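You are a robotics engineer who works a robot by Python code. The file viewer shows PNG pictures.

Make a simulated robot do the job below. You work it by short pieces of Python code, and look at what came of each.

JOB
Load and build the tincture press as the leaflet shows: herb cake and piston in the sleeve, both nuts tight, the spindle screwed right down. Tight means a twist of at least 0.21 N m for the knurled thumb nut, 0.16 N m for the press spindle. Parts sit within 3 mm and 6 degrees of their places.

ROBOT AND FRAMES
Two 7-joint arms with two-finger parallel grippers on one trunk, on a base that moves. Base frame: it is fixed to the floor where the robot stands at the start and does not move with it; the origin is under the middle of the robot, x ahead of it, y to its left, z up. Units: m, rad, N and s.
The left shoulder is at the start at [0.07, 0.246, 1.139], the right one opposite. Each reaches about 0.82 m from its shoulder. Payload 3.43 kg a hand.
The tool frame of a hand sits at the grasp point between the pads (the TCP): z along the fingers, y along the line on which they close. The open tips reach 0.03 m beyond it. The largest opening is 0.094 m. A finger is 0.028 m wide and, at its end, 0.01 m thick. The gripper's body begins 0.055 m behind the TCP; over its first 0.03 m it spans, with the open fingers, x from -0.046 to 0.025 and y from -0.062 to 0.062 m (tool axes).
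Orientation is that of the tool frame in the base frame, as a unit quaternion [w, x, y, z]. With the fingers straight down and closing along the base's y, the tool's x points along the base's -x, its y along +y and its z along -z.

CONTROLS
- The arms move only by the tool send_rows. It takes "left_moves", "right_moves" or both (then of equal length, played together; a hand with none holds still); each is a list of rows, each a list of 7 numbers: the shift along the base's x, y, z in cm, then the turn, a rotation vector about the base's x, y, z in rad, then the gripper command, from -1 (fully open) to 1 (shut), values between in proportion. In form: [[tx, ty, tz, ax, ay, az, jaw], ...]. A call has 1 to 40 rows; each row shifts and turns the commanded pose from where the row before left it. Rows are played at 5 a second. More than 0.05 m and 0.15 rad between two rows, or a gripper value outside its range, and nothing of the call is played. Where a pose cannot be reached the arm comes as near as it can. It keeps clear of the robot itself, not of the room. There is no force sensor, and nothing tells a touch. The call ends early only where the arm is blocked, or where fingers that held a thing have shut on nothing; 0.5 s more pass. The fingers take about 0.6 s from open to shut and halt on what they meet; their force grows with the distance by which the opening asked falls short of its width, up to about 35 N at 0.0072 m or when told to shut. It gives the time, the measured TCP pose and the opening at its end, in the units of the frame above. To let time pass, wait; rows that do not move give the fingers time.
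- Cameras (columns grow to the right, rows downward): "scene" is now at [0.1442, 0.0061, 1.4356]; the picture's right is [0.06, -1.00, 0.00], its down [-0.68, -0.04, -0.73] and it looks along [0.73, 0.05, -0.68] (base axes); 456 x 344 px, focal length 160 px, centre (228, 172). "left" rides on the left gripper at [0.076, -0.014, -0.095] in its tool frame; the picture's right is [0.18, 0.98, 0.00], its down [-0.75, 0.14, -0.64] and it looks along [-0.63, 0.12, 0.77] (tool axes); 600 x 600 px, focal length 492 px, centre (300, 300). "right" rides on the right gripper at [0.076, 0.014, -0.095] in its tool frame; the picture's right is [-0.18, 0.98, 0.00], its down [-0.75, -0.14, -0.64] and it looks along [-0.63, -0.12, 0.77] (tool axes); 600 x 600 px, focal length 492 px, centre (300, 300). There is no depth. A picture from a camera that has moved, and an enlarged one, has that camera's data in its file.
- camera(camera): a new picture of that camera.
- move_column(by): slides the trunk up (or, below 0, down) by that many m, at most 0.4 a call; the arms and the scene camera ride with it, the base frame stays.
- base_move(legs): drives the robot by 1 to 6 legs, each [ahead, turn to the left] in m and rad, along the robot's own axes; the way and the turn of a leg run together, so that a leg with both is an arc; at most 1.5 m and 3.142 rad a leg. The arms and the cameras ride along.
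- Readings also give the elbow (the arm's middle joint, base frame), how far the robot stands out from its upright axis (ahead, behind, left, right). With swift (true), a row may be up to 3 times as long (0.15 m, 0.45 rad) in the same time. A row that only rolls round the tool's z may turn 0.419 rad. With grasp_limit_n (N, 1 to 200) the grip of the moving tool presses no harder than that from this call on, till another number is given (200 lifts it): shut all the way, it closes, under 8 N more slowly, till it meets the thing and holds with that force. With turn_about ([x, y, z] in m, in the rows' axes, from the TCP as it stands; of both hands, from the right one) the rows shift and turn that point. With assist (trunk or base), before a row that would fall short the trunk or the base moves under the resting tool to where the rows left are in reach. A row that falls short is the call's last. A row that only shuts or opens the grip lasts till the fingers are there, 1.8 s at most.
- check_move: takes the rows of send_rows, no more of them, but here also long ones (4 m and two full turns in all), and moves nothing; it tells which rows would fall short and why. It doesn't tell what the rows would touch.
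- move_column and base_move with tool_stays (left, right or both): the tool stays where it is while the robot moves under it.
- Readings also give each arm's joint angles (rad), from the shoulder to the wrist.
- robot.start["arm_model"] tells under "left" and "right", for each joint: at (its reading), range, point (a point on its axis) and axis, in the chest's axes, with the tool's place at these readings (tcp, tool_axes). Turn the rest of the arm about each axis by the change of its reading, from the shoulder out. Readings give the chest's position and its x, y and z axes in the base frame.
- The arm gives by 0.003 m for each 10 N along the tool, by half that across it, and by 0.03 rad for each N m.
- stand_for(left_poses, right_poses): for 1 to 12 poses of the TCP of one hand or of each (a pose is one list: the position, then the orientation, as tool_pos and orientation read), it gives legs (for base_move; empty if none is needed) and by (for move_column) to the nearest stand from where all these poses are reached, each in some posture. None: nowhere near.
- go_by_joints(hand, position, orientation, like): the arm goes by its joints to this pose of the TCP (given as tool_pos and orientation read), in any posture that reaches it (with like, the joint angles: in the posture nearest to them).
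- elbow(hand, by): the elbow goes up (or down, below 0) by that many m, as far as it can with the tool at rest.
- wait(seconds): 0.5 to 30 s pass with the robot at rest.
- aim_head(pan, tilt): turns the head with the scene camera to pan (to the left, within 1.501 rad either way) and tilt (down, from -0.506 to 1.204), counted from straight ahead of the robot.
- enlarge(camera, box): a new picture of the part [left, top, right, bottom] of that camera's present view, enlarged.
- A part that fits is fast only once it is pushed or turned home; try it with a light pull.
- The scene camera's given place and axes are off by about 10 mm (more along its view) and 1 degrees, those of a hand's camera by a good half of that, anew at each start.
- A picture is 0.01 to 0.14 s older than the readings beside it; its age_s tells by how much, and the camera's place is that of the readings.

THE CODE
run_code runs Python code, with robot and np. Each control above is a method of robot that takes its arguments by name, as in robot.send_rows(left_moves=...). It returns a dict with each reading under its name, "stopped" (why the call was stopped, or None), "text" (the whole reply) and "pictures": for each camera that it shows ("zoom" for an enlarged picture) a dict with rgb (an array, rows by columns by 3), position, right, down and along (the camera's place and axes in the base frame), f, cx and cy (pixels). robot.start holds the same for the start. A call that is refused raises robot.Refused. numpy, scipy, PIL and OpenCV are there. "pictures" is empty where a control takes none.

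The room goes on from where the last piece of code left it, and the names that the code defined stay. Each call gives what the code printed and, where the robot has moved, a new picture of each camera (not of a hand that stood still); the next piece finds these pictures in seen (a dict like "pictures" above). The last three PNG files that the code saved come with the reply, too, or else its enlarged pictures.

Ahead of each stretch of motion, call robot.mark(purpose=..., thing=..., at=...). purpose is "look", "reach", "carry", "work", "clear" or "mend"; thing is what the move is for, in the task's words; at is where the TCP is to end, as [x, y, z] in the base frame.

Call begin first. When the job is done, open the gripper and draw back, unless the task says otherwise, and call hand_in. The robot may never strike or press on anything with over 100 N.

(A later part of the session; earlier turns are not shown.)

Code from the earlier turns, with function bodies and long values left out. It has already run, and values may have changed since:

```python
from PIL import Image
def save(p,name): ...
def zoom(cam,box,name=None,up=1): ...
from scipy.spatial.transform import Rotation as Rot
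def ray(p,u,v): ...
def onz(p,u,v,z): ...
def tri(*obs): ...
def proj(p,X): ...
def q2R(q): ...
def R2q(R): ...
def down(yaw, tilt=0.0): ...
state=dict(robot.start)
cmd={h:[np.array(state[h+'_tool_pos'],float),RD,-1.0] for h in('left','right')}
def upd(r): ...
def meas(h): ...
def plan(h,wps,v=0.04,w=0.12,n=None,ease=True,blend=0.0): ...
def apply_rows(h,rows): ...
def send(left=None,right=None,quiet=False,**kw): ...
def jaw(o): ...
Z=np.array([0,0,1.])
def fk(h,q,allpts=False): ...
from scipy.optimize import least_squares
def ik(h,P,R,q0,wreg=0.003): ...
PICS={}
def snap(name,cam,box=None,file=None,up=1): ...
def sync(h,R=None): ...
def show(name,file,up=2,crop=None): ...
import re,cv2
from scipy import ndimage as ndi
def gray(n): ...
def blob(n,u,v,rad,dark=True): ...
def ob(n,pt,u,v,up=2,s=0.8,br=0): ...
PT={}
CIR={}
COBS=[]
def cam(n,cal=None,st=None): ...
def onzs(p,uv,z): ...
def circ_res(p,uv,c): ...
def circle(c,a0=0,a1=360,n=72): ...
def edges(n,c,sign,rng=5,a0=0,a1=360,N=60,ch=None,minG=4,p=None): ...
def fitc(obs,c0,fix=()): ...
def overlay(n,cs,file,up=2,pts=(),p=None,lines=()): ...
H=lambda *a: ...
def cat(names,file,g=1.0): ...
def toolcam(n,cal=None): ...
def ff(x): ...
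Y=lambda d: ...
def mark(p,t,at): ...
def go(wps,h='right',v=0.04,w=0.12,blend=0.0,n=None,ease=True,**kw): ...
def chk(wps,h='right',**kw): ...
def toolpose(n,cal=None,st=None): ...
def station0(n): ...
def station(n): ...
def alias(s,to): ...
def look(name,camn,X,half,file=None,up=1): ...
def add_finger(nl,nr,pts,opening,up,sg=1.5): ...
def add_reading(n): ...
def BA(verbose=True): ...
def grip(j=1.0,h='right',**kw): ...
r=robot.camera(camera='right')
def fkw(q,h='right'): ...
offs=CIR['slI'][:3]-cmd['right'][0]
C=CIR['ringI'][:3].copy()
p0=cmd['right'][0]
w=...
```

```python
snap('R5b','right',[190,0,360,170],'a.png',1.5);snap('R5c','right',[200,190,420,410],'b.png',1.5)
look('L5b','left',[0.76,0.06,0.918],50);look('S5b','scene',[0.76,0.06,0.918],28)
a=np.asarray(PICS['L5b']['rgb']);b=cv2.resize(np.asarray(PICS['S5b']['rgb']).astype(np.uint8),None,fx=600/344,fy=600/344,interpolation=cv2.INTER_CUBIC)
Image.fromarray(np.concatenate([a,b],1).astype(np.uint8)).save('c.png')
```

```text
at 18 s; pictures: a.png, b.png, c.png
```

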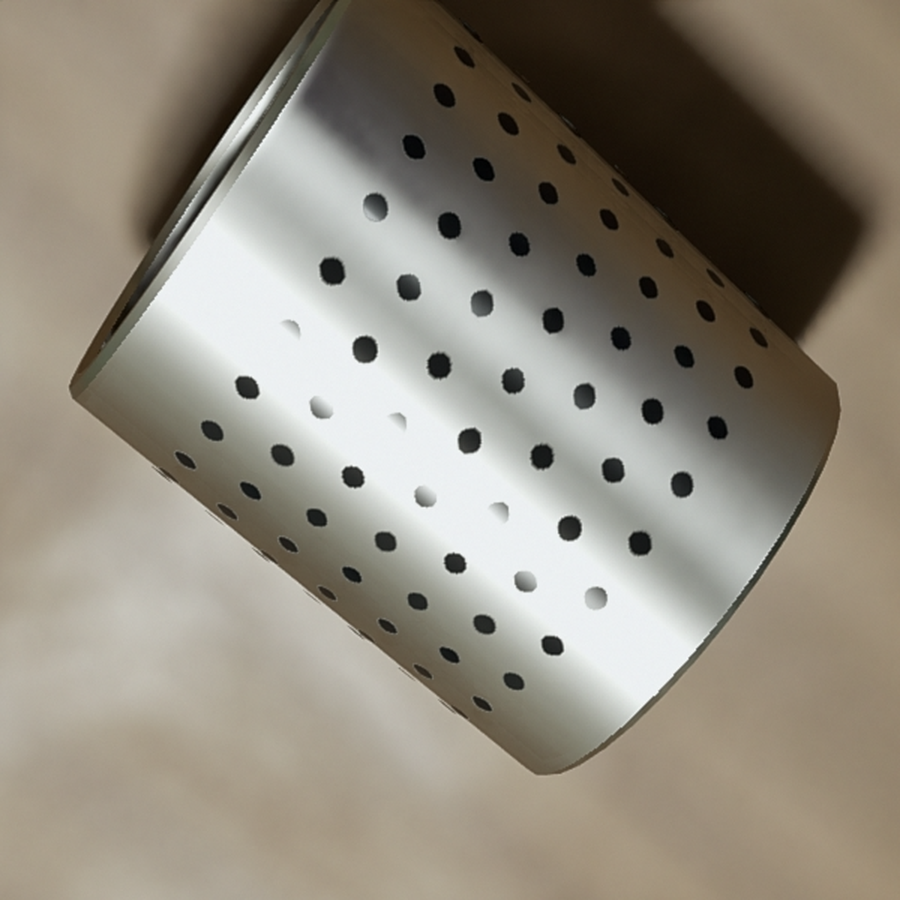

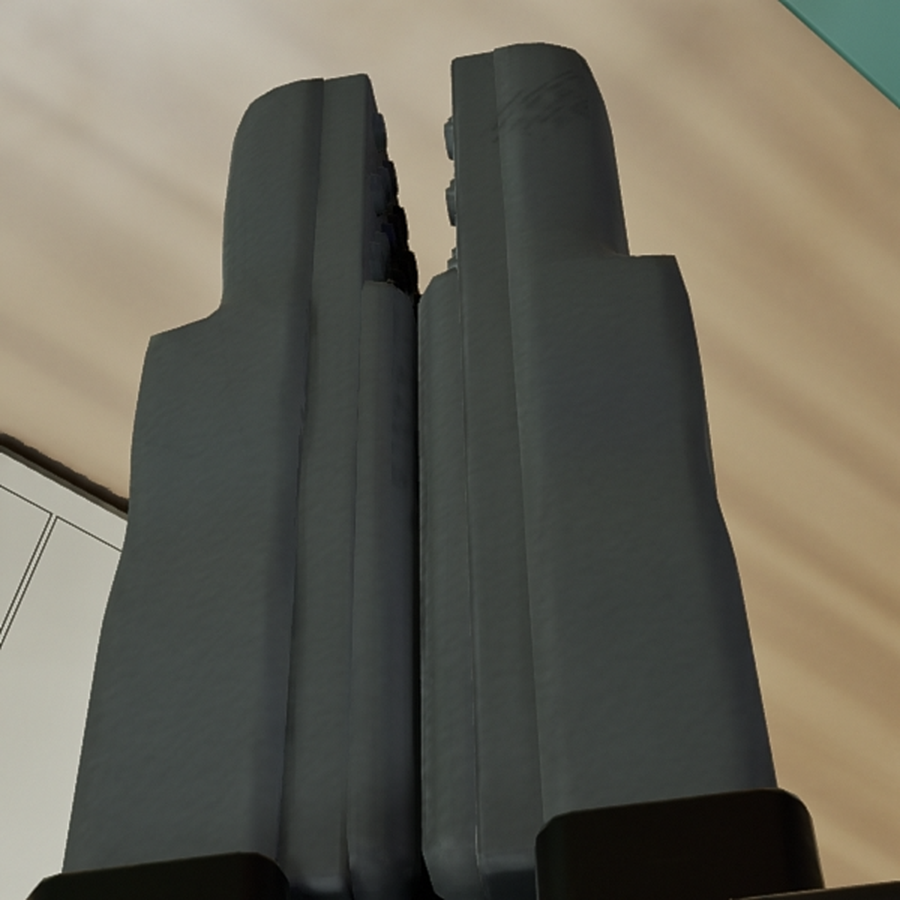

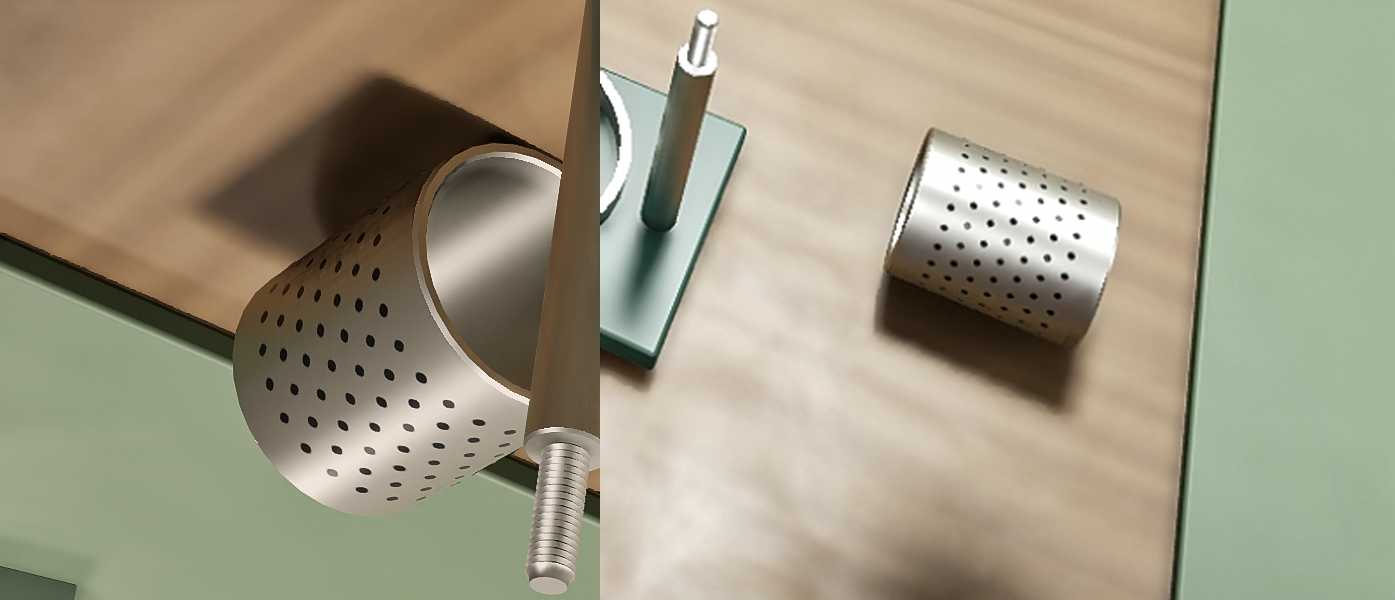

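```python
print('press unmoved? L5 ring residual',np.median(np.abs(circ_res(cam('L5a'),edges('L5a',CIR['ringI'],-1,8,minG=15),CIR['ringI']))))
print(proj(cam('R5a'),PT['studR'])*1.5,proj(cam('L5b'),PT['studR']))
ob('R5a','studR',543,596,up=1.5);ob('L5b','studR',549,586,up=1,s=1.5);ob('R5','matBL',47,218,up=1,s=1)
for k in('ringO','ringI'):
    uv=edges('R5a',CIR[k],-1,9,minG=20);c,e=fitc([('R5a',uv)],CIR[k],fix=(2,3));uv=edges('R5a',c,-1,3,minG=20);uv=uv[np.abs(circ_res(cam('R5a'),uv,c))<2];print(k,c,e,len(uv));COBS.append(('R5a',k,uv,0.9))
add_reading('R5');add_reading('R4')
BA(['studL','studR','ringI','slI','hL','hR','nutA','nutB','fg'])
def holes(n,amin=20,amax=600,thr=0.55):
    g=gray(n);bg=ndi.grey_closing(g,size=(25,25));lab,k=ndi.label(g<thr*bg);out=[]
    for i,s in enumerate(ndi.find_objects(lab)):
        yy,xx=np.nonzero(lab[s]==i+1)
        if amin<len(xx)<amax and len(xx)>0.55*(np.ptp(xx)+1)*(np.ptp(yy)+1):out.append((xx.mean()+s[1].start+.5,yy.mean()+s[0].start+.5))
    return np.array(out)
def cylhit(p,uv,c,a,r):
    out=[]
    for u,v in uv:
        o,d=ray(p,u,v);oo=o-c;op=oo-(oo@a)*a;dp=d-(d@a)*a;A=dp@dp;B=op@dp;D=B*B-A*(op@op-r*r)
        if D>0.2*A*r*r:t=(-B-np.sqrt(D))/A;out.append((oo+t*d)@a)
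    return np.sort(out)*1000
print('upright, from top',cylhit(cam('L3a'),holes('L3a'),CIR['slI'][:3],-Z,0.0287).round(0))
def sil(p,uv,c,a):
    o,d=ray(p,*uv);n=np.cross(d,a);return abs((o-c)@n)/np.linalg.norm(n)
def endres(p,uv,c,a,r):
    e1=np.cross(a,[0.3,0.2,1]);e1/=np.linalg.norm(e1);e2=np.cross(a,e1);t=np.linspace(0,2*np.pi,1500)[:,None]
    A=proj(p,c+r*(np.cos(t)*e1+np.sin(t)*e2));i=np.linalg.norm(A[:-1]-uv,axis=1).argmin();b=A[i+1]-A[i];b/=np.linalg.norm(b);d=uv-A[i];return d[0]*b[1]-d[1]*b[0]
k=344/600
sils=[('R5b',np.array(x)/1.5) for x in[(76,399),(535,772),(835,380),(440,2)]]+[('L5b',np.array(x)) for x in[(252,296),(440,160),(432,501)]]+[('S5b',(np.array(x)-[600,0])*k) for x in[(934,128),(1114,196),(887,270),(1068,348)]]
eb=[('R5b',np.array(x)/1.5) for x in[(712,645),(800,514),(600,752)]]+[('L5b',np.array(x)) for x in[(413,235),(490,143),(470,366)]]
et=[('L5b',np.array(x)) for x in[(233,360),(285,478),(375,516)]]+[('S5b',(np.array(x)-[600,0])*k) for x in[(1108,280),(1121,215)]]+[('R5b',np.array(x)/1.5) for x in[(190,178),(290,35)]]
def fl(x):
    c=x[:3];a=np.array([np.cos(x[3]),np.sin(x[3]),0]);r=x[4];Lh=x[5]/2
    return [ (sil(cam(n),uv,c,a)-r)/0.0003 for n,uv in sils]+[endres(cam(n),uv,c+a*(Lh-0.0006),a,r)/1.5 for n,uv in eb]+[endres(cam(n),uv,c-a*(Lh-0.0006),a,r)/1.5 for n,uv in et]
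s=least_squares(fl,[0.76,0.06,0.918,1.9,0.0287,0.07],x_scale=1e-3,diff_step=1e-5);print(s.x,np.degrees(s.x[3]),np.round(s.fun,1))
SLc=s.x[:3].copy();SLh=s.x[3];SLa=np.array([np.cos(SLh),np.sin(SLh),0])
print('lying, from mat-side end',cylhit(cam('R5b'),holes('R5b'),SLc-SLa*s.x[5]/2,SLa,s.x[4]).round(0))
```

```text
press unmoved? L5 ring residual 0.8999494692789021
[539.2173 601.1263] [551.052  584.2891]
ringO [0.6954 0.2379 0.913  0.0501] 0.61 57
ringI [0.6954 0.2379 0.909  0.0341] 0.5 51
cost 47.9 n 1098
S [-9.   8.1  3.4  2.8 13.5 -2.8] +- [1.1 1.3 1.3 1.5 1.5 1. ]
L [ 2.8 -5.1  9.6 -0.3 -2.8 -6.8] +- [0.2 0.8 1.  1.  1.  1.2]
R [ -2.3  -3.7 -13.6 -11.5  -1.4   1.8] +- [0.3 0.8 1.  1.2 1.3 1.2]
hL [ 0.8683 -0.1427  0.906 ] [0.4 0.5 1.3]
hR [ 0.9427 -0.2519  0.9059] [0.5 0.6 1.3]
nutA [ 0.9684 -0.1597  0.9093] [0.6 0.5 1.3]
nutB [ 0.7693 -0.1808  0.9092] [0.6 0.5 1.3]
studL [0.6781 0.3023 1.0289] [0.4 0.3 1.1]
studR [0.7135 0.175  1.0289] [0.3 0.3 1.1]
fg [ 0.0137  0.0476  0.0291 -0.    ] [0.1 0.2 1.2 1. ]
ringI [0.6959 0.2386 0.9088 0.0341] [0.4 0.3 1.1 0.1]
slI [ 0.8349 -0.0491  0.9636  0.026 ] [0.3 0.3 1.2 0.1]
upright, from top [-89. -89. -86. -85. -76. -71. -20.  -2.  13.  13.  13.  14.  14.  14.
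  14.  14.  21.  21.  21.  21.  21.  21.  21.  21.  28.  28.  28.  28.
  28.  28.  28.  28.  35.  35.  35.  35.  35.  35.  35.  35.  42.  42.
  42.  42.  42.  42.  42.  42.  49.  49.  49.  49.  49.  49.  49.  50.
  56.  56.  56.  56.  56.  56.  57.  57.]
[0.7768 0.0636 0.9351 1.8302 0.0268 0.0705] 104.8638263176212 [ 28.1  21.8 -22.1 -27.9  11.2  19.5  -8.3  -3.6   3.5   7.4   4.6   2.8
  -5.3  12.7   8.1 -61.1  59.9  13.   54.6  -7.2  -0.5  -5.8   9.8   8.9]
lying, from mat-side end [17. 17. 17. 18. 19. 23. 23. 24. 24. 25. 29. 30. 30. 30. 31. 32. 36. 36.
 37. 37. 38. 43. 43. 44. 44. 46. 49. 49. 50. 51. 51. 56. 56. 57. 57. 58.
 59.]
at 18 s; pictures: none, as the robot has not moved
```

```python
def endres(p,uv,c,a,r):
    e1=np.cross(a,[0.3,0.2,1]);e1/=np.linalg.norm(e1);e2=np.cross(a,e1);t=np.linspace(0,2*np.pi,720)[:,None]
    A=proj(p,c+r*(np.cos(t)*e1+np.sin(t)*e2));return cv2.pointPolygonTest(A.astype(np.float32),(float(uv[0]),float(uv[1])),True)
c0=tri((cam('R5b'),470/1.5,380/1.5),(cam('S5b'),(1005-600)*k,237*k))[0];print(c0)
s=least_squares(lambda x:fl(np.r_[x,0.07])[:11]+[(x[1]-c0[1])/0.01],[*c0,2.05,0.0287],x_scale=1e-3);print(s.x,s.fun.round(1))
s=least_squares(fl,np.r_[s.x,0.07],x_scale=1e-3,diff_step=1e-4,loss='soft_l1');print(s.x,np.degrees(s.x[3]),np.round(s.fun,1))
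SLc=s.x[:3].copy();SLh=s.x[3];SLa=np.array([np.cos(SLh),np.sin(SLh),0])
print('lying, from mat-side end',cylhit(cam('R5b'),holes('R5b'),SLc-SLa*s.x[5]/2,SLa,s.x[4]).round(0))
snap('t1','right',[195,15,265,85]);snap('t2','right',[280,82,350,152]);cat(['t1','t2'],'a.png')
look('L5c','left',SLc+SLa*0.035,28,'b.png',1.5)
show('L3a','c.png',3.5,(170,0,470,360))
```

```text
[0.7847 0.0708 0.9205]
[0.7879 0.0708 0.9152 1.8633 0.0288] [-0.8 -0.4 -0.6 -0.2  0.5  2.8  1.  -0.7  0.9 -2.9  0.3 -0. ]
[0.7878 0.0725 0.9144 1.8663 0.0288 0.0711] 106.93245924726637 [-1.4 -0.3 -0.2  0.8  0.1  1.9  1.9  0.4  1.4 -3.7  0.1 -1.2 -0.1  0.4
 -0.6  0.4 -0.4  1.3  1.8  2.  -0.2  0.1 -1.3 -0.1]
lying, from mat-side end [14. 14. 14. 15. 15. 15. 21. 22. 22. 22. 22. 22. 22. 29. 29. 29. 29. 29.
 29. 36. 36. 36. 36. 36. 36. 36. 43. 43. 43. 43. 43. 43. 50. 50. 50. 50.
 50. 50. 50. 57. 57. 57. 57. 57. 57.]
at 18 s; pictures: a.png, b.png, c.png
```

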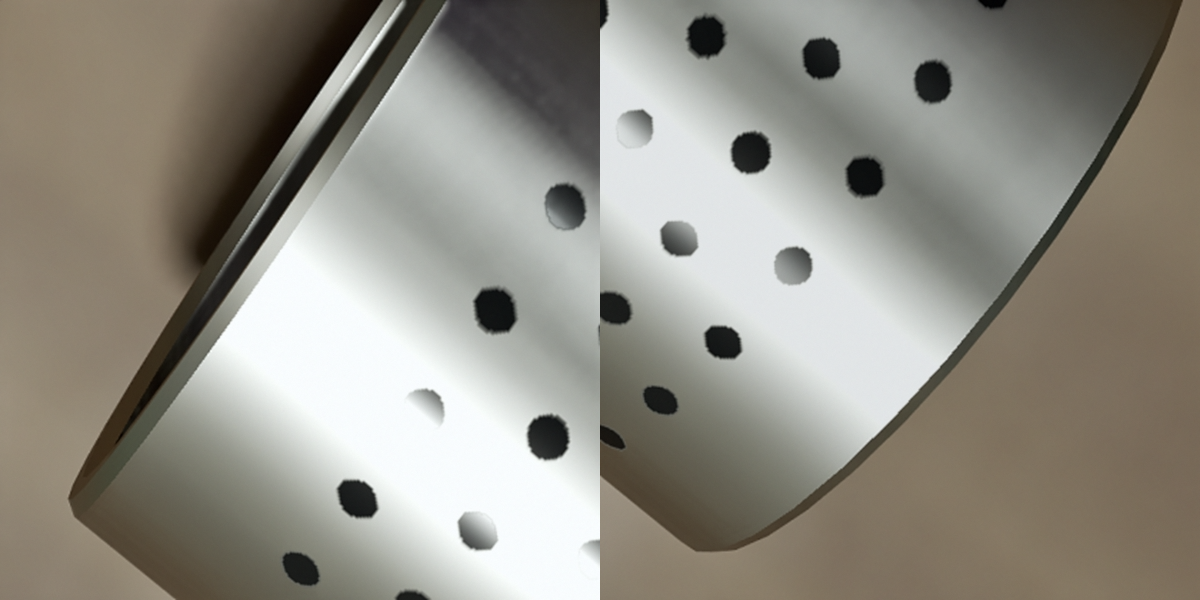

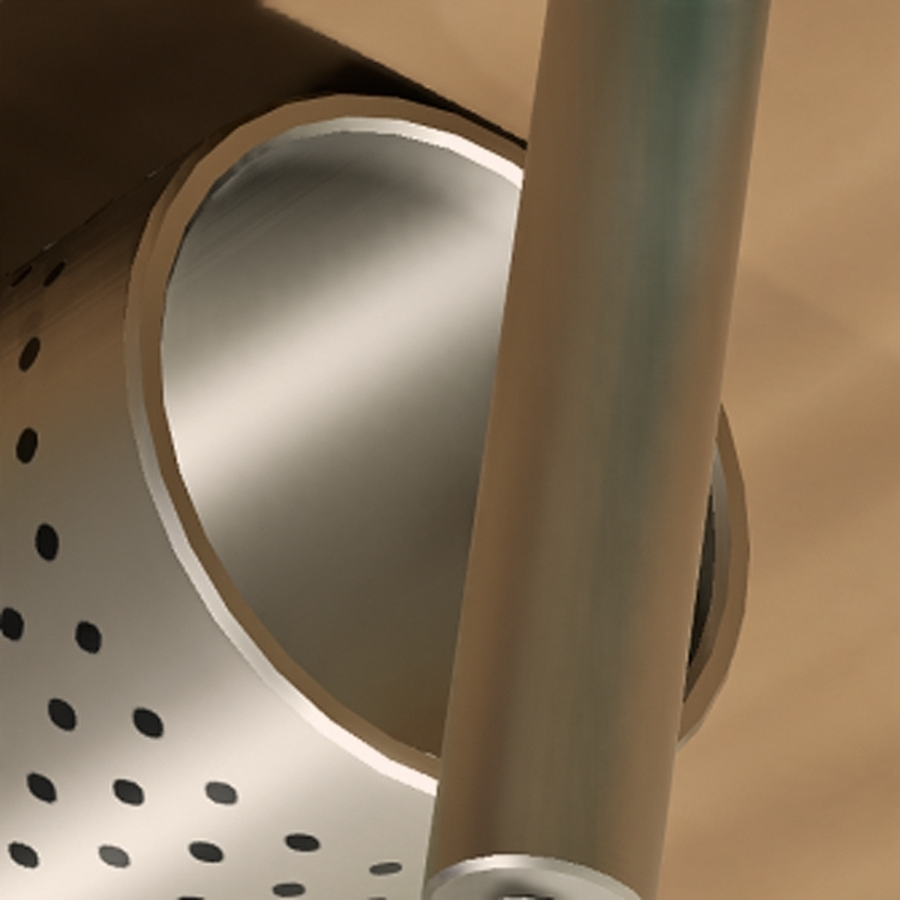

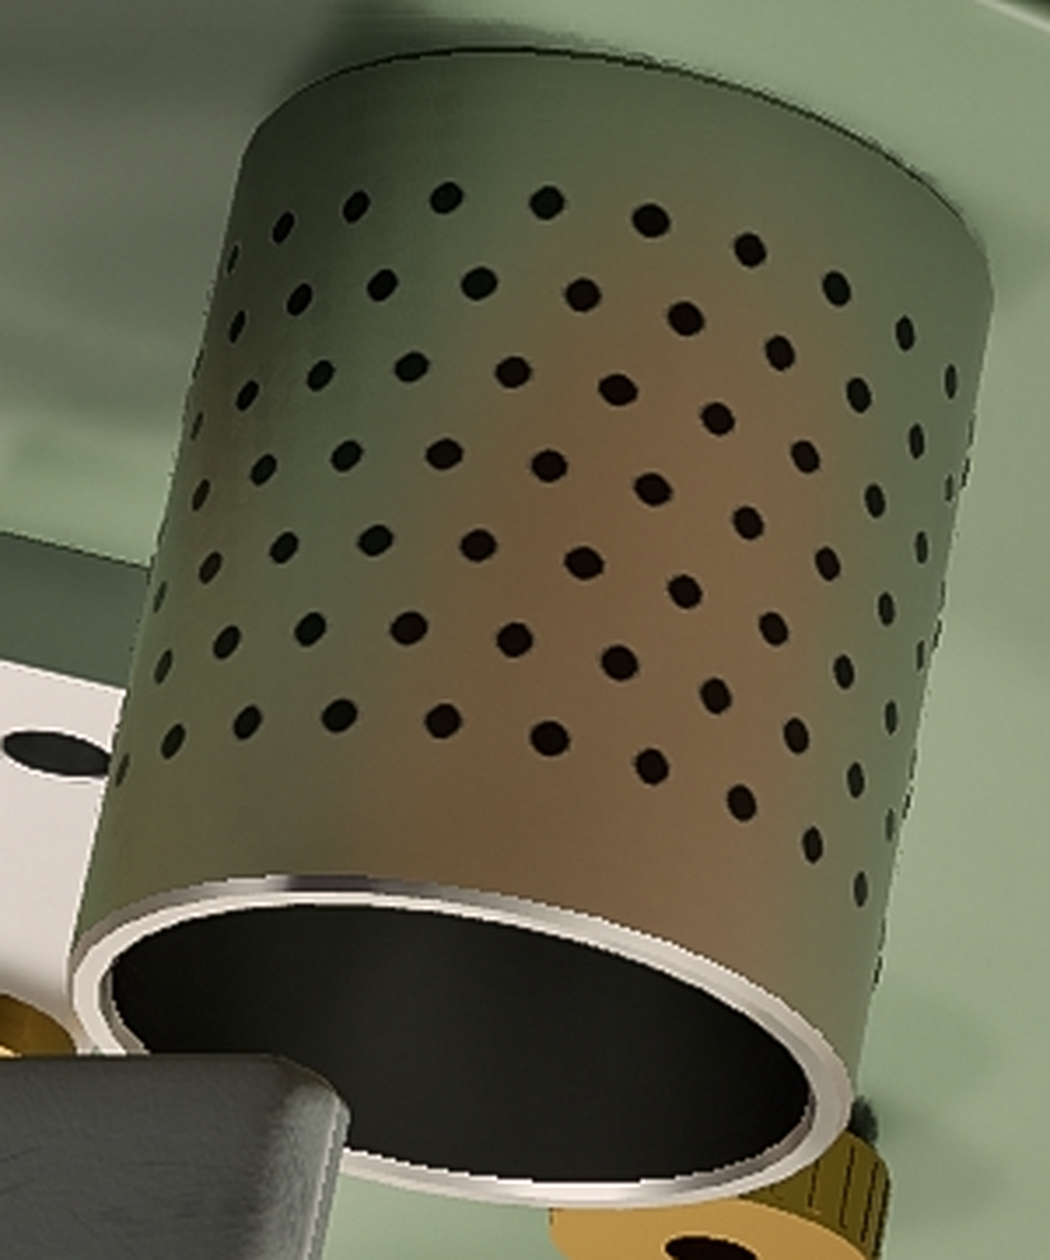

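```python
def onplane(p,u,v,ax,val):
    o,d=ray(p,u,v);return o+d*(val-o[ax])/d[ax]
tc=toolcam('R5c')
for nme,uv in dict(railL=(364,281),railR=(456,268),railRtop=(421,297),tipR=(453,58),stepR=(630,256),stepRout=(676,255),tipRout=(600,100),rootR=(777,788),railend=(440,895)).items():
    print(nme,onplane(tc,uv[0]/1.5,uv[1]/1.5,0,0.0132))
snap('S5d','scene',[280,110,380,205],'a.png',2.5)
tp,tR=toolpose('R5')
def boxl(lo,hi,tp,tR):
    import itertools
    cs=[np.array(c) for c in itertools.product(*zip(lo,hi))]
    return [[tp+tR@a,tp+tR@b] for a,b in itertools.combinations(cs,2) if (a!=b).sum()==1]
overlay('S5d',[],'a.png',2.5,lines=boxl([0.055,-0.012,-0.14],[0.11,0.042,-0.08],tp,tR)+boxl([-0.046,-0.062,-0.085],[0.025,0.062,-0.055],tp,tR))
snap('S5e','scene',[70,85,180,205]);tpl,tRl=toolpose('L2')
overlay('S5e',[],'b.png',2.5,lines=boxl([0.055,-0.042,-0.14],[0.11,0.012,-0.08],tpl,tRl)+boxl([-0.046,-0.062,-0.085],[0.025,0.062,-0.055],tpl,tRl))
```

```text
railL [ 0.0132 -0.003   0.0033]
railR [0.0132 0.003  0.0032]
railRtop [0.0132 0.0007 0.0006]
tipR [0.0132 0.0033 0.03  ]
stepR [0.0132 0.0141 0.0016]
stepRout [0.0132 0.017  0.001 ]
tipRout [0.0132 0.0136 0.0207]
rootR [ 0.0132  0.0173 -0.0419]
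railend [ 0.0132  0.0014 -0.0458]
at 18 s; pictures: a.png, b.png
```

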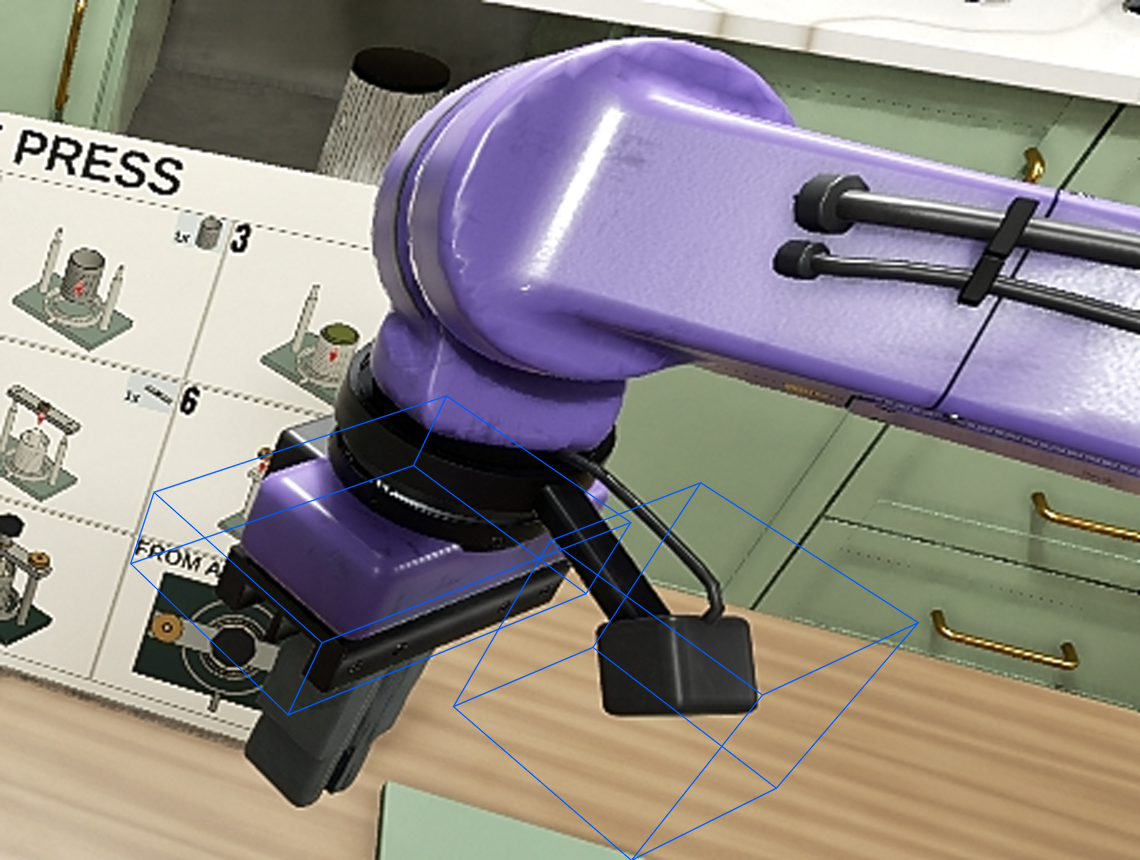

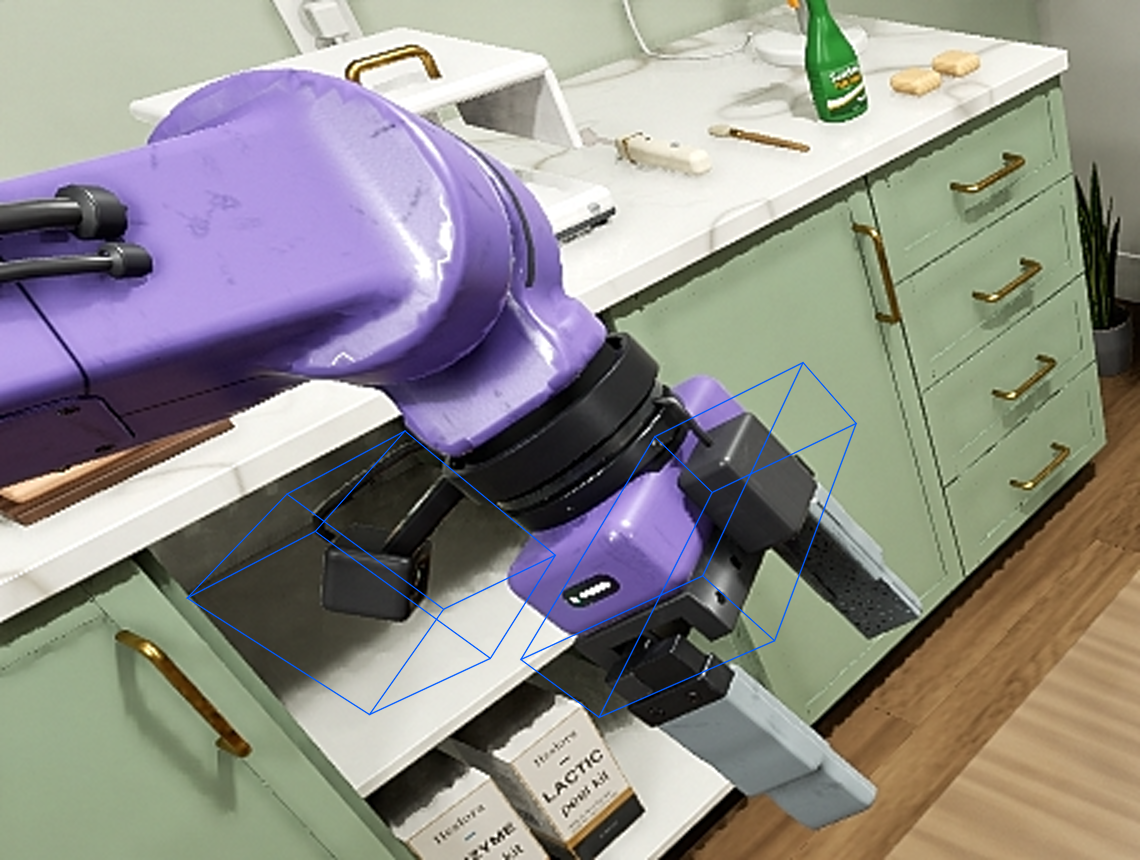

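```python
def est(n=None):
    """best guess of the true TCP from reading, joint model and camera place"""
    ps=[meas('right')[0],fkw(state['right_joint angles'])]
    if n: ps+=[toolpose(n)[0]]*2
    return np.mean(ps,0)
cmd['right'][0]=est('R5');cmd['right'][1]=meas('right')[1];cmd['right'][2]=-0.7
YA=down(SLh);gA=np.array([SLc[0],SLc[1],0.915+0.016])
mark('mend','sleeve',gA)
w=[(gA+Z*0.075,YA,-0.7),(gA+Z*0.05,YA,-0.7)]
if chk(w,blend=0.015): go(w,v=0.03,blend=0.015,grasp_limit_n=200)
snap('R7','right');print(toolpose('R7')[0],fkw(state['right_joint angles']))
def ring3(c,a,r):
    e1=np.cross(a,[0.3,0.2,1]);e1/=np.linalg.norm(e1);e2=np.cross(a,e1);t=np.linspace(0,2*np.pi,73)[:,None];return c+r*(np.cos(t)*e1+np.sin(t)*e2)
overlay('R7',[],'a.png',2,lines=[ring3(SLc+SLa*0.035,SLa,0.0287),ring3(SLc-SLa*0.035,SLa,0.0287)])
```

```text
8 every row is in reach
right t 20.6 pos [0.7876 0.073  0.9804] err mm [-0.2  0.5 -0.6] rot err [-0.0032  0.0024  0.0011] open 0.0794 q [1.84, 0.876, 1.117, 1.841, -1.012, -1.541, 0.185]
[0.7885 0.0723 0.9803] [0.788  0.0735 0.9824]
at 21 s; pictures: scene, right, a.png
```

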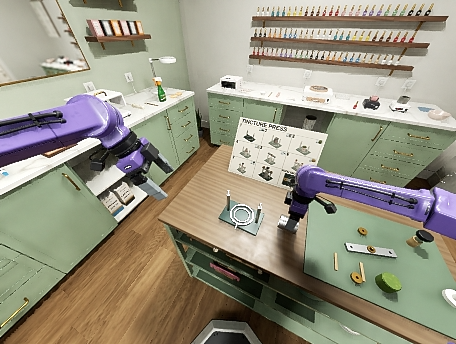

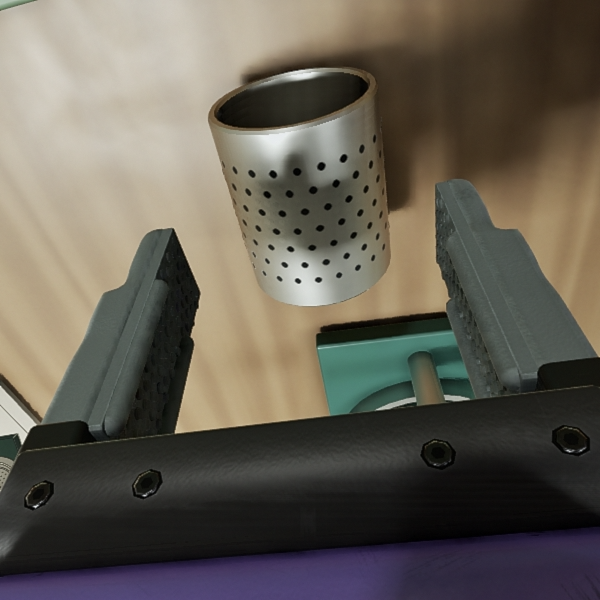

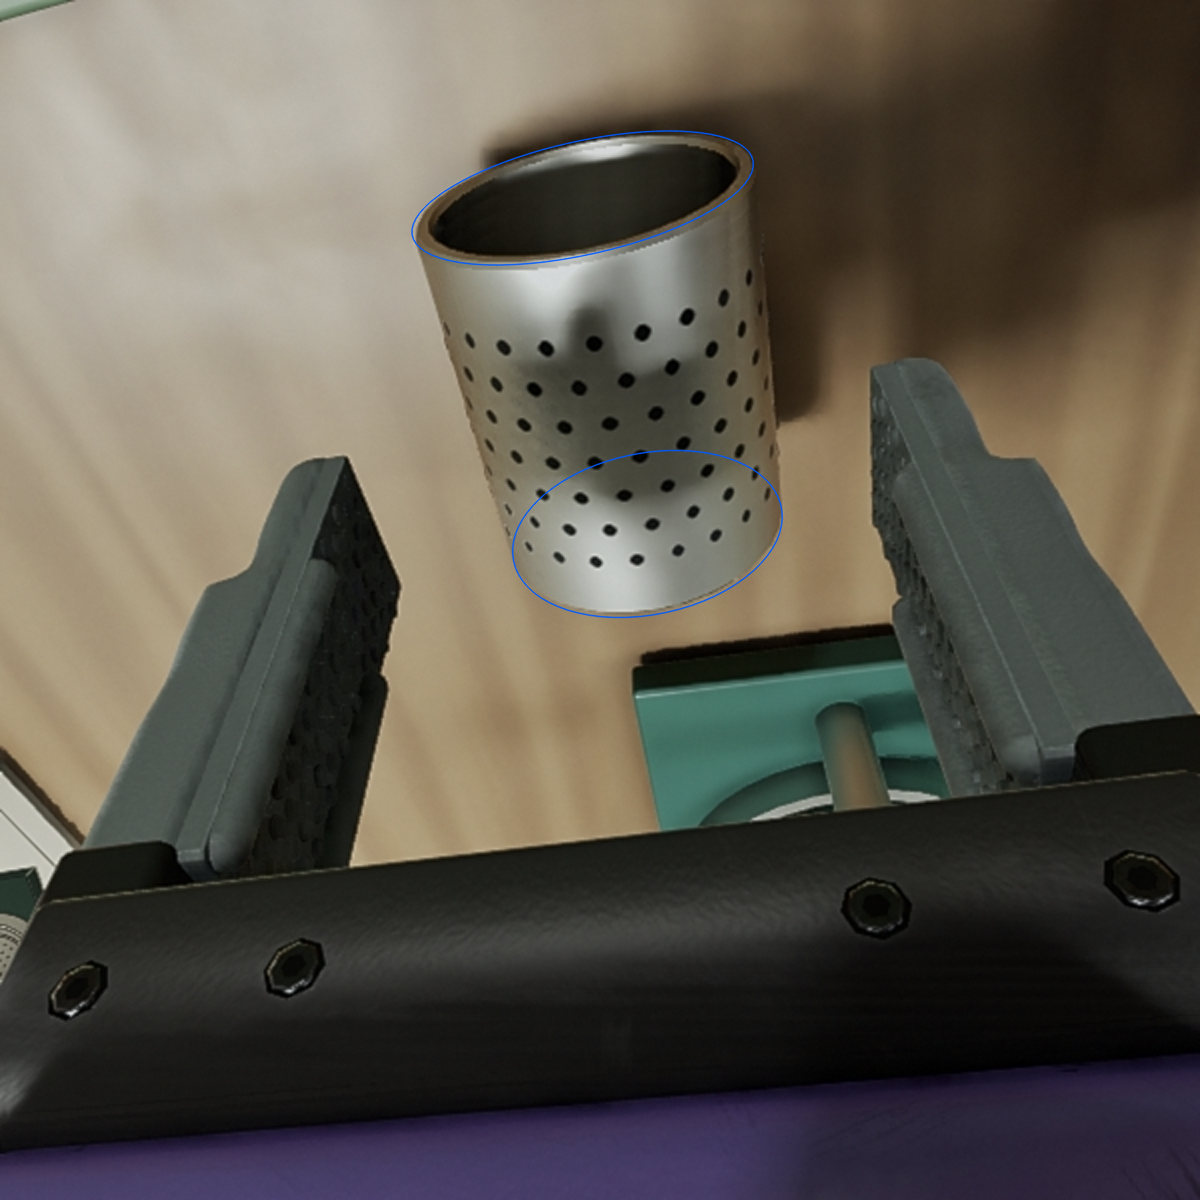

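```python
psi=np.radians(25);ap=np.array([np.cos(psi),np.sin(psi),0]);gB=np.array([0.752,0.052,gA[2]])
R2g=down(psi,np.radians(-40));gp=gB-Z*0.016+ap*0.021;t2=gp-R2g.apply([0,0,0.017])
PH=np.arctan2(*(PT['studL']-PT['studR'])[[1,0]])-np.pi/2;print(np.degrees(PH))
R3g=down(PH,np.radians(50));C=CIR['ringI'][:3].copy();t3=np.array([C[0],C[1],0.9008+0.056])-R3g.apply([0,0,0.017])
ok=chk([(gA,YA,1),(gB,down(psi),1),(t2,R2g,1),(t2+Z*0.04,R2g,1),([0.70,0.08,1.1],R3g,1),(t3+Z*0.15,R3g,1),(t3,R3g,1)],v=0.05,w=0.2)
if ok:
    mark('mend','sleeve',gB)
    go([(gA,YA,-0.7)],v=0.025);grip(1.0)
    if 0.053<state['right_opening']<0.064:
        mid=down((psi+SLh)/2)
        go([(gA+Z*0.012,YA,1),((gA+gB)/2+Z*0.018,mid,1),(gB+Z*0.008,down(psi),1),(gB+Z*0.0005,down(psi),1)],v=0.008,w=0.13)
    snap('R8','right');print(toolpose('R8')[0],fkw(state['right_joint angles']))
    look('L8a','left',gB-Z*0.016,50,'a.png',1.5)
```

```text
15.546137353822795
28 every row is in reach
right t 21.8 pos [0.7894 0.0738 0.9308] err mm [ 1.6  1.3 -0.2] rot err [-0.0016  0.0012 -0.0017] open 0.0794 q [1.728, 0.848, 1.105, 1.798, -1.131, -1.435, 0.155]
right t 22.9 pos [0.7889 0.0742 0.9303] err mm [ 1.1  1.7 -0.7] rot err [-0.0028 -0.0004 -0.0017] open 0.0571 q [1.73, 0.85, 1.103, 1.801, -1.134, -1.435, 0.157]
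right t 26.3 pos [0.7524 0.0524 0.9326] err mm [0.4 0.4 1.1] rot err [-0.0015 -0.0024  0.0051] open 0.0571 q [1.915, 0.857, 0.892, 1.977, -1.154, -1.306, 1.646]
[0.7524 0.0521 0.933 ] [0.752  0.0524 0.9334]
at 26 s; pictures: scene, right, a.png
```

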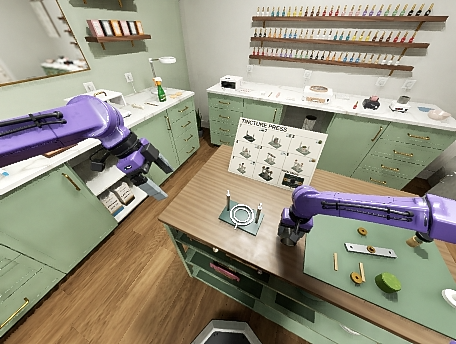

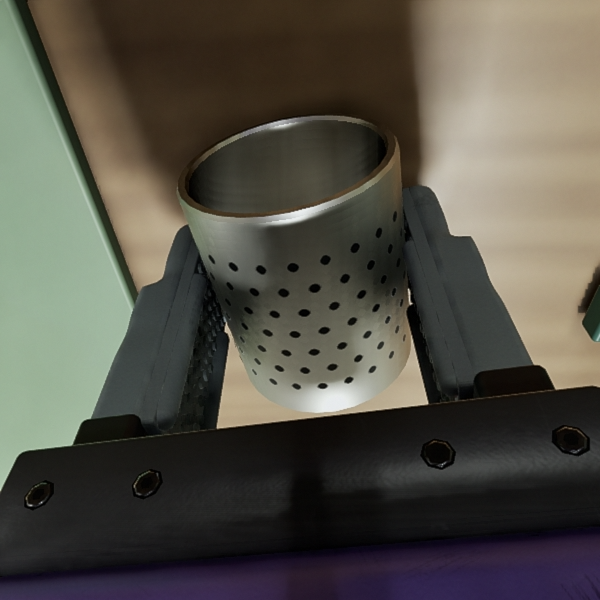

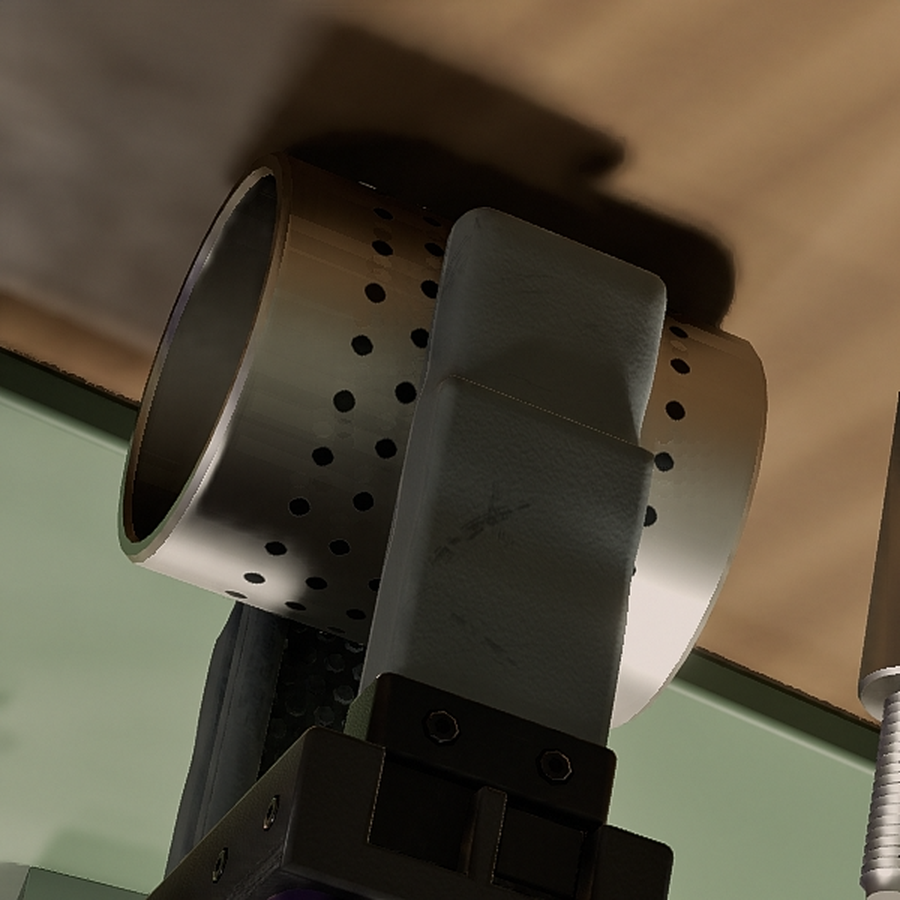

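```python
mark('mend','sleeve',t2)
j=jaw(0.070)
send(right=[[0,0,-0.15,0,0,0,1],[0,0,-0.08,0,0,0,1],[0,0,0,0,0,0,j]])
t2=gp-ap*0.001-R2g.apply([0,0,0.017])
go([(t2,R2g,j)],v=0.01,w=0.12)
snap('R9','right');print(toolpose('R9')[0],fkw(state['right_joint angles']))
look('L9a','left',gB-Z*0.016,50)
c=gB-Z*0.016-ap*0.001
ln=[ring3(c+ap*0.035,ap,0.0287),ring3(c-ap*0.035,ap,0.0287)]
overlay('R9',[],'a.png',2,lines=ln);overlay('L9a',[],'b.png',1.5,lines=ln)
```

```text
right t 27.2 pos [0.7509 0.0528 0.9306] err mm [-1.1  0.8  1.4] rot err [-0.002  -0.0004 -0.0007] open 0.0701 q [1.909, 0.85, 0.89, 1.972, -1.159, -1.299, 1.653]
right t 29.5 pos [0.7792 0.066  0.9289] err mm [-0.8  0.9  0.9] rot err [ 0.0038 -0.0039 -0.0043] open 0.0701 q [1.649, 0.56, 0.976, 1.206, -0.166, -1.955, 1.332]
[0.78   0.0661 0.9282] [0.7795 0.067  0.9284]
at 30 s; pictures: scene, right, a.png, b.png
```

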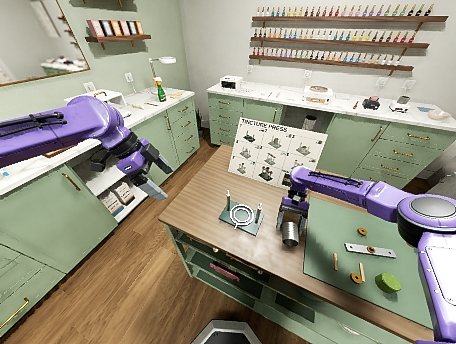

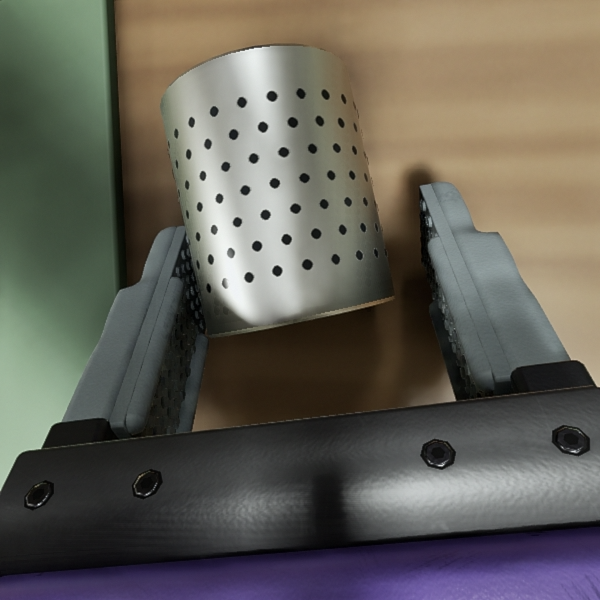

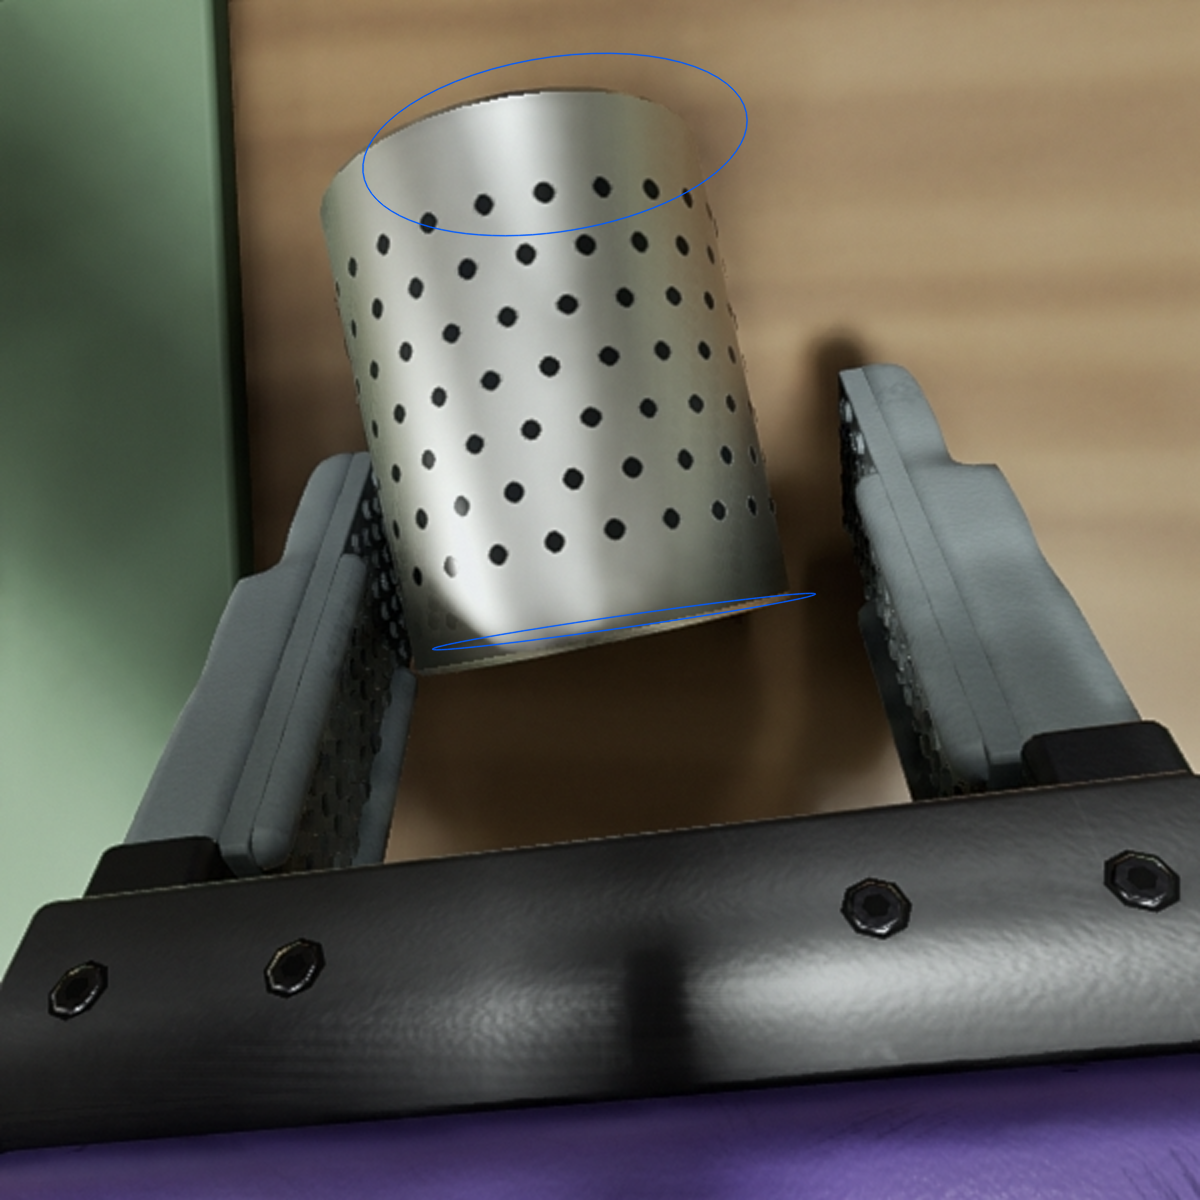

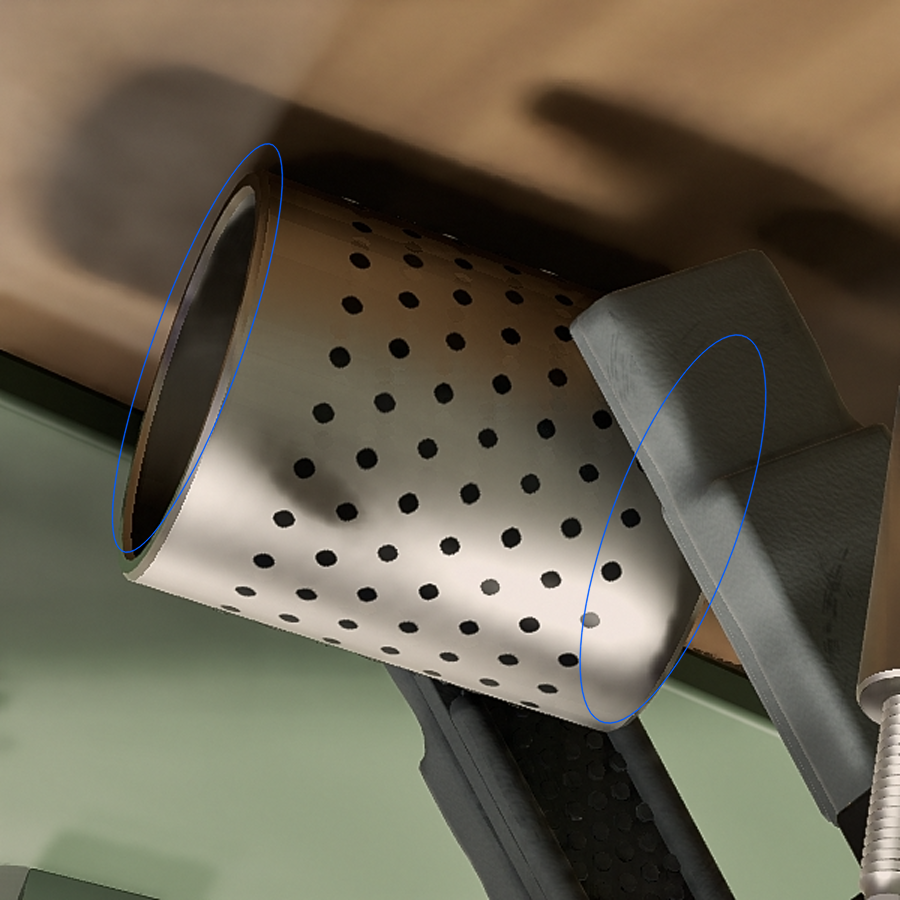

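```python
lat=np.array([-ap[1],ap[0],0]);d=(ap*0.0035-lat*0.002)*100
send(right=[[d[0],d[1],0,0,0,0,j],[0,0,0,0,0,0,1]])
snap('R10','right')
p0=cmd['right'][0].copy()
Pu=np.array([np.cos(PH),np.sin(PH),0]);Pv=np.array([-np.sin(PH),np.cos(PH),0])
stop1=t3-Pu*0.085-Pv*0.10+Z*0.04
print(stop1)
w=[(p0+Z*0.025,down(psi,np.radians(-33)),1),((p0+stop1)/2+Z*0.03,down((psi+PH)/2,np.radians(10)),1),(stop1,R3g,1)]
if 0.055<state['right_opening']<0.059 and chk(w,v=0.015,w=0.11):
    mark('mend','sleeve',stop1)
    go(w,v=0.015,w=0.11,blend=0.01)
    snap('R11','right');print(toolpose('R11')[0],fkw(state['right_joint angles']))
    look('L11a','left',stop1-Z*0.03,70,'a.png',1.5)
```

```text
right t 30.6 pos [0.7837 0.0656 0.9274] err mm [-0.3  0.9 -0.6] rot err [ 0.0038 -0.0039 -0.0043] open 0.0564 q [1.648, 0.555, 0.972, 1.187, -0.159, -1.965, 1.325]
[0.6282 0.116  1.0077]
17 right hand would fall short: row 17 (row 17: the arm would meet the robot's body; short by 0.005 m and 0.035 rad; another posture of the arm reaches the last pose; with assist the robot looks for a place from which the rows are in reach)
at 31 s; pictures: scene, right
```

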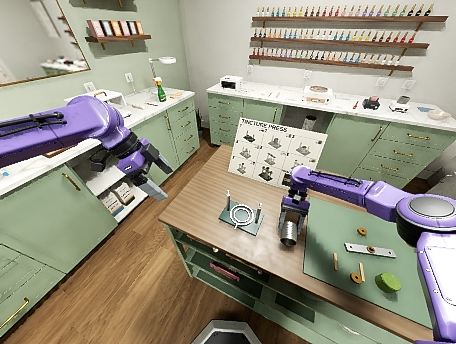

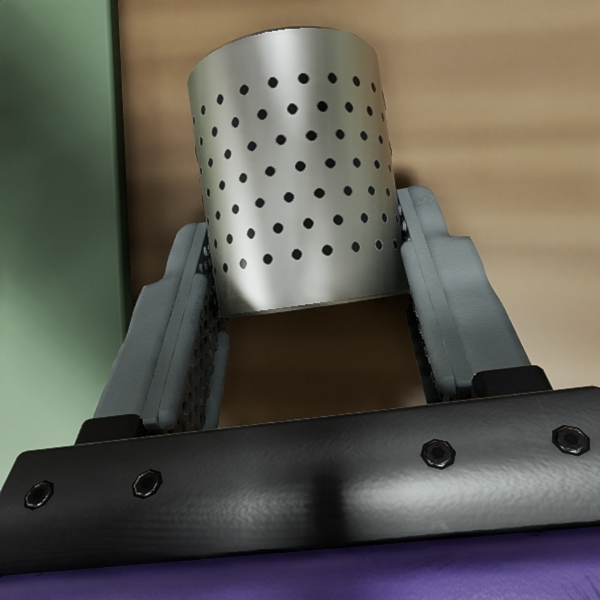

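```python
def T(u,v,z): return t3+Pu*u+Pv*v+Z*z
wA=[(p0+Z*0.025,down(psi,np.radians(-33)),1),(T(0.02,-0.17,0.045),down((psi+PH)/2,np.radians(10)),1),(T(-0.03,-0.14,0.04),R3g,1)]
wB=[(T(-0.06,-0.09,0.035),R3g,1),(T(-0.06,0,0.03),R3g,1),(T(0,0,0.025),R3g,1)]
chk(wA,v=0.015,w=0.11)
chk(wA+wB+[(T(0,0,0),R3g,1)],v=0.02,w=0.12)
```

```text
17 every row is in reach
27 every row is in reach
at 31 s; pictures: scene
```

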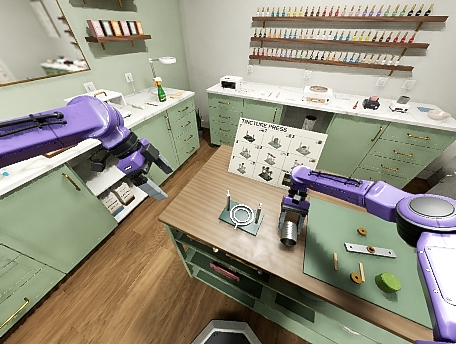

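```python
mark('mend','sleeve',wA[-1][0])
go(wA,v=0.015,w=0.11,blend=0.008)
snap('R11','right');print(toolpose('R11')[0],fkw(state['right_joint angles']))
c=wA[-1][0]+R3g.apply([0,0,0.017])-Z*0.023
look('L11a','left',c,60,'a.png',1.5);look('S11a','scene',c,28,'b.png',2)
print(np.abs(gray('R11')-gray('R10'))[60:300,220:380].mean())
h10=holes('R10');h11=holes('R11');print(len(h10),len(h11),np.median([h11[np.linalg.norm(h11-a,axis=1).argmin()]-a for a in h10],0))
```

```text
right t 34.7 pos [0.6921 0.0927 1.0081] err mm [0.1 0.5 0.4] rot err [ 0.0029 -0.0001 -0.0022] open 0.0564 q [1.979, 0.501, 0.934, 2.363, -1.655, -1.96, 3.007]
[0.6915 0.0923 1.0083] [0.6913 0.0932 1.0105]
68.09162326388889
59 74 [-0.011  -0.2894]
at 35 s; pictures: scene, right, a.png, b.png
```

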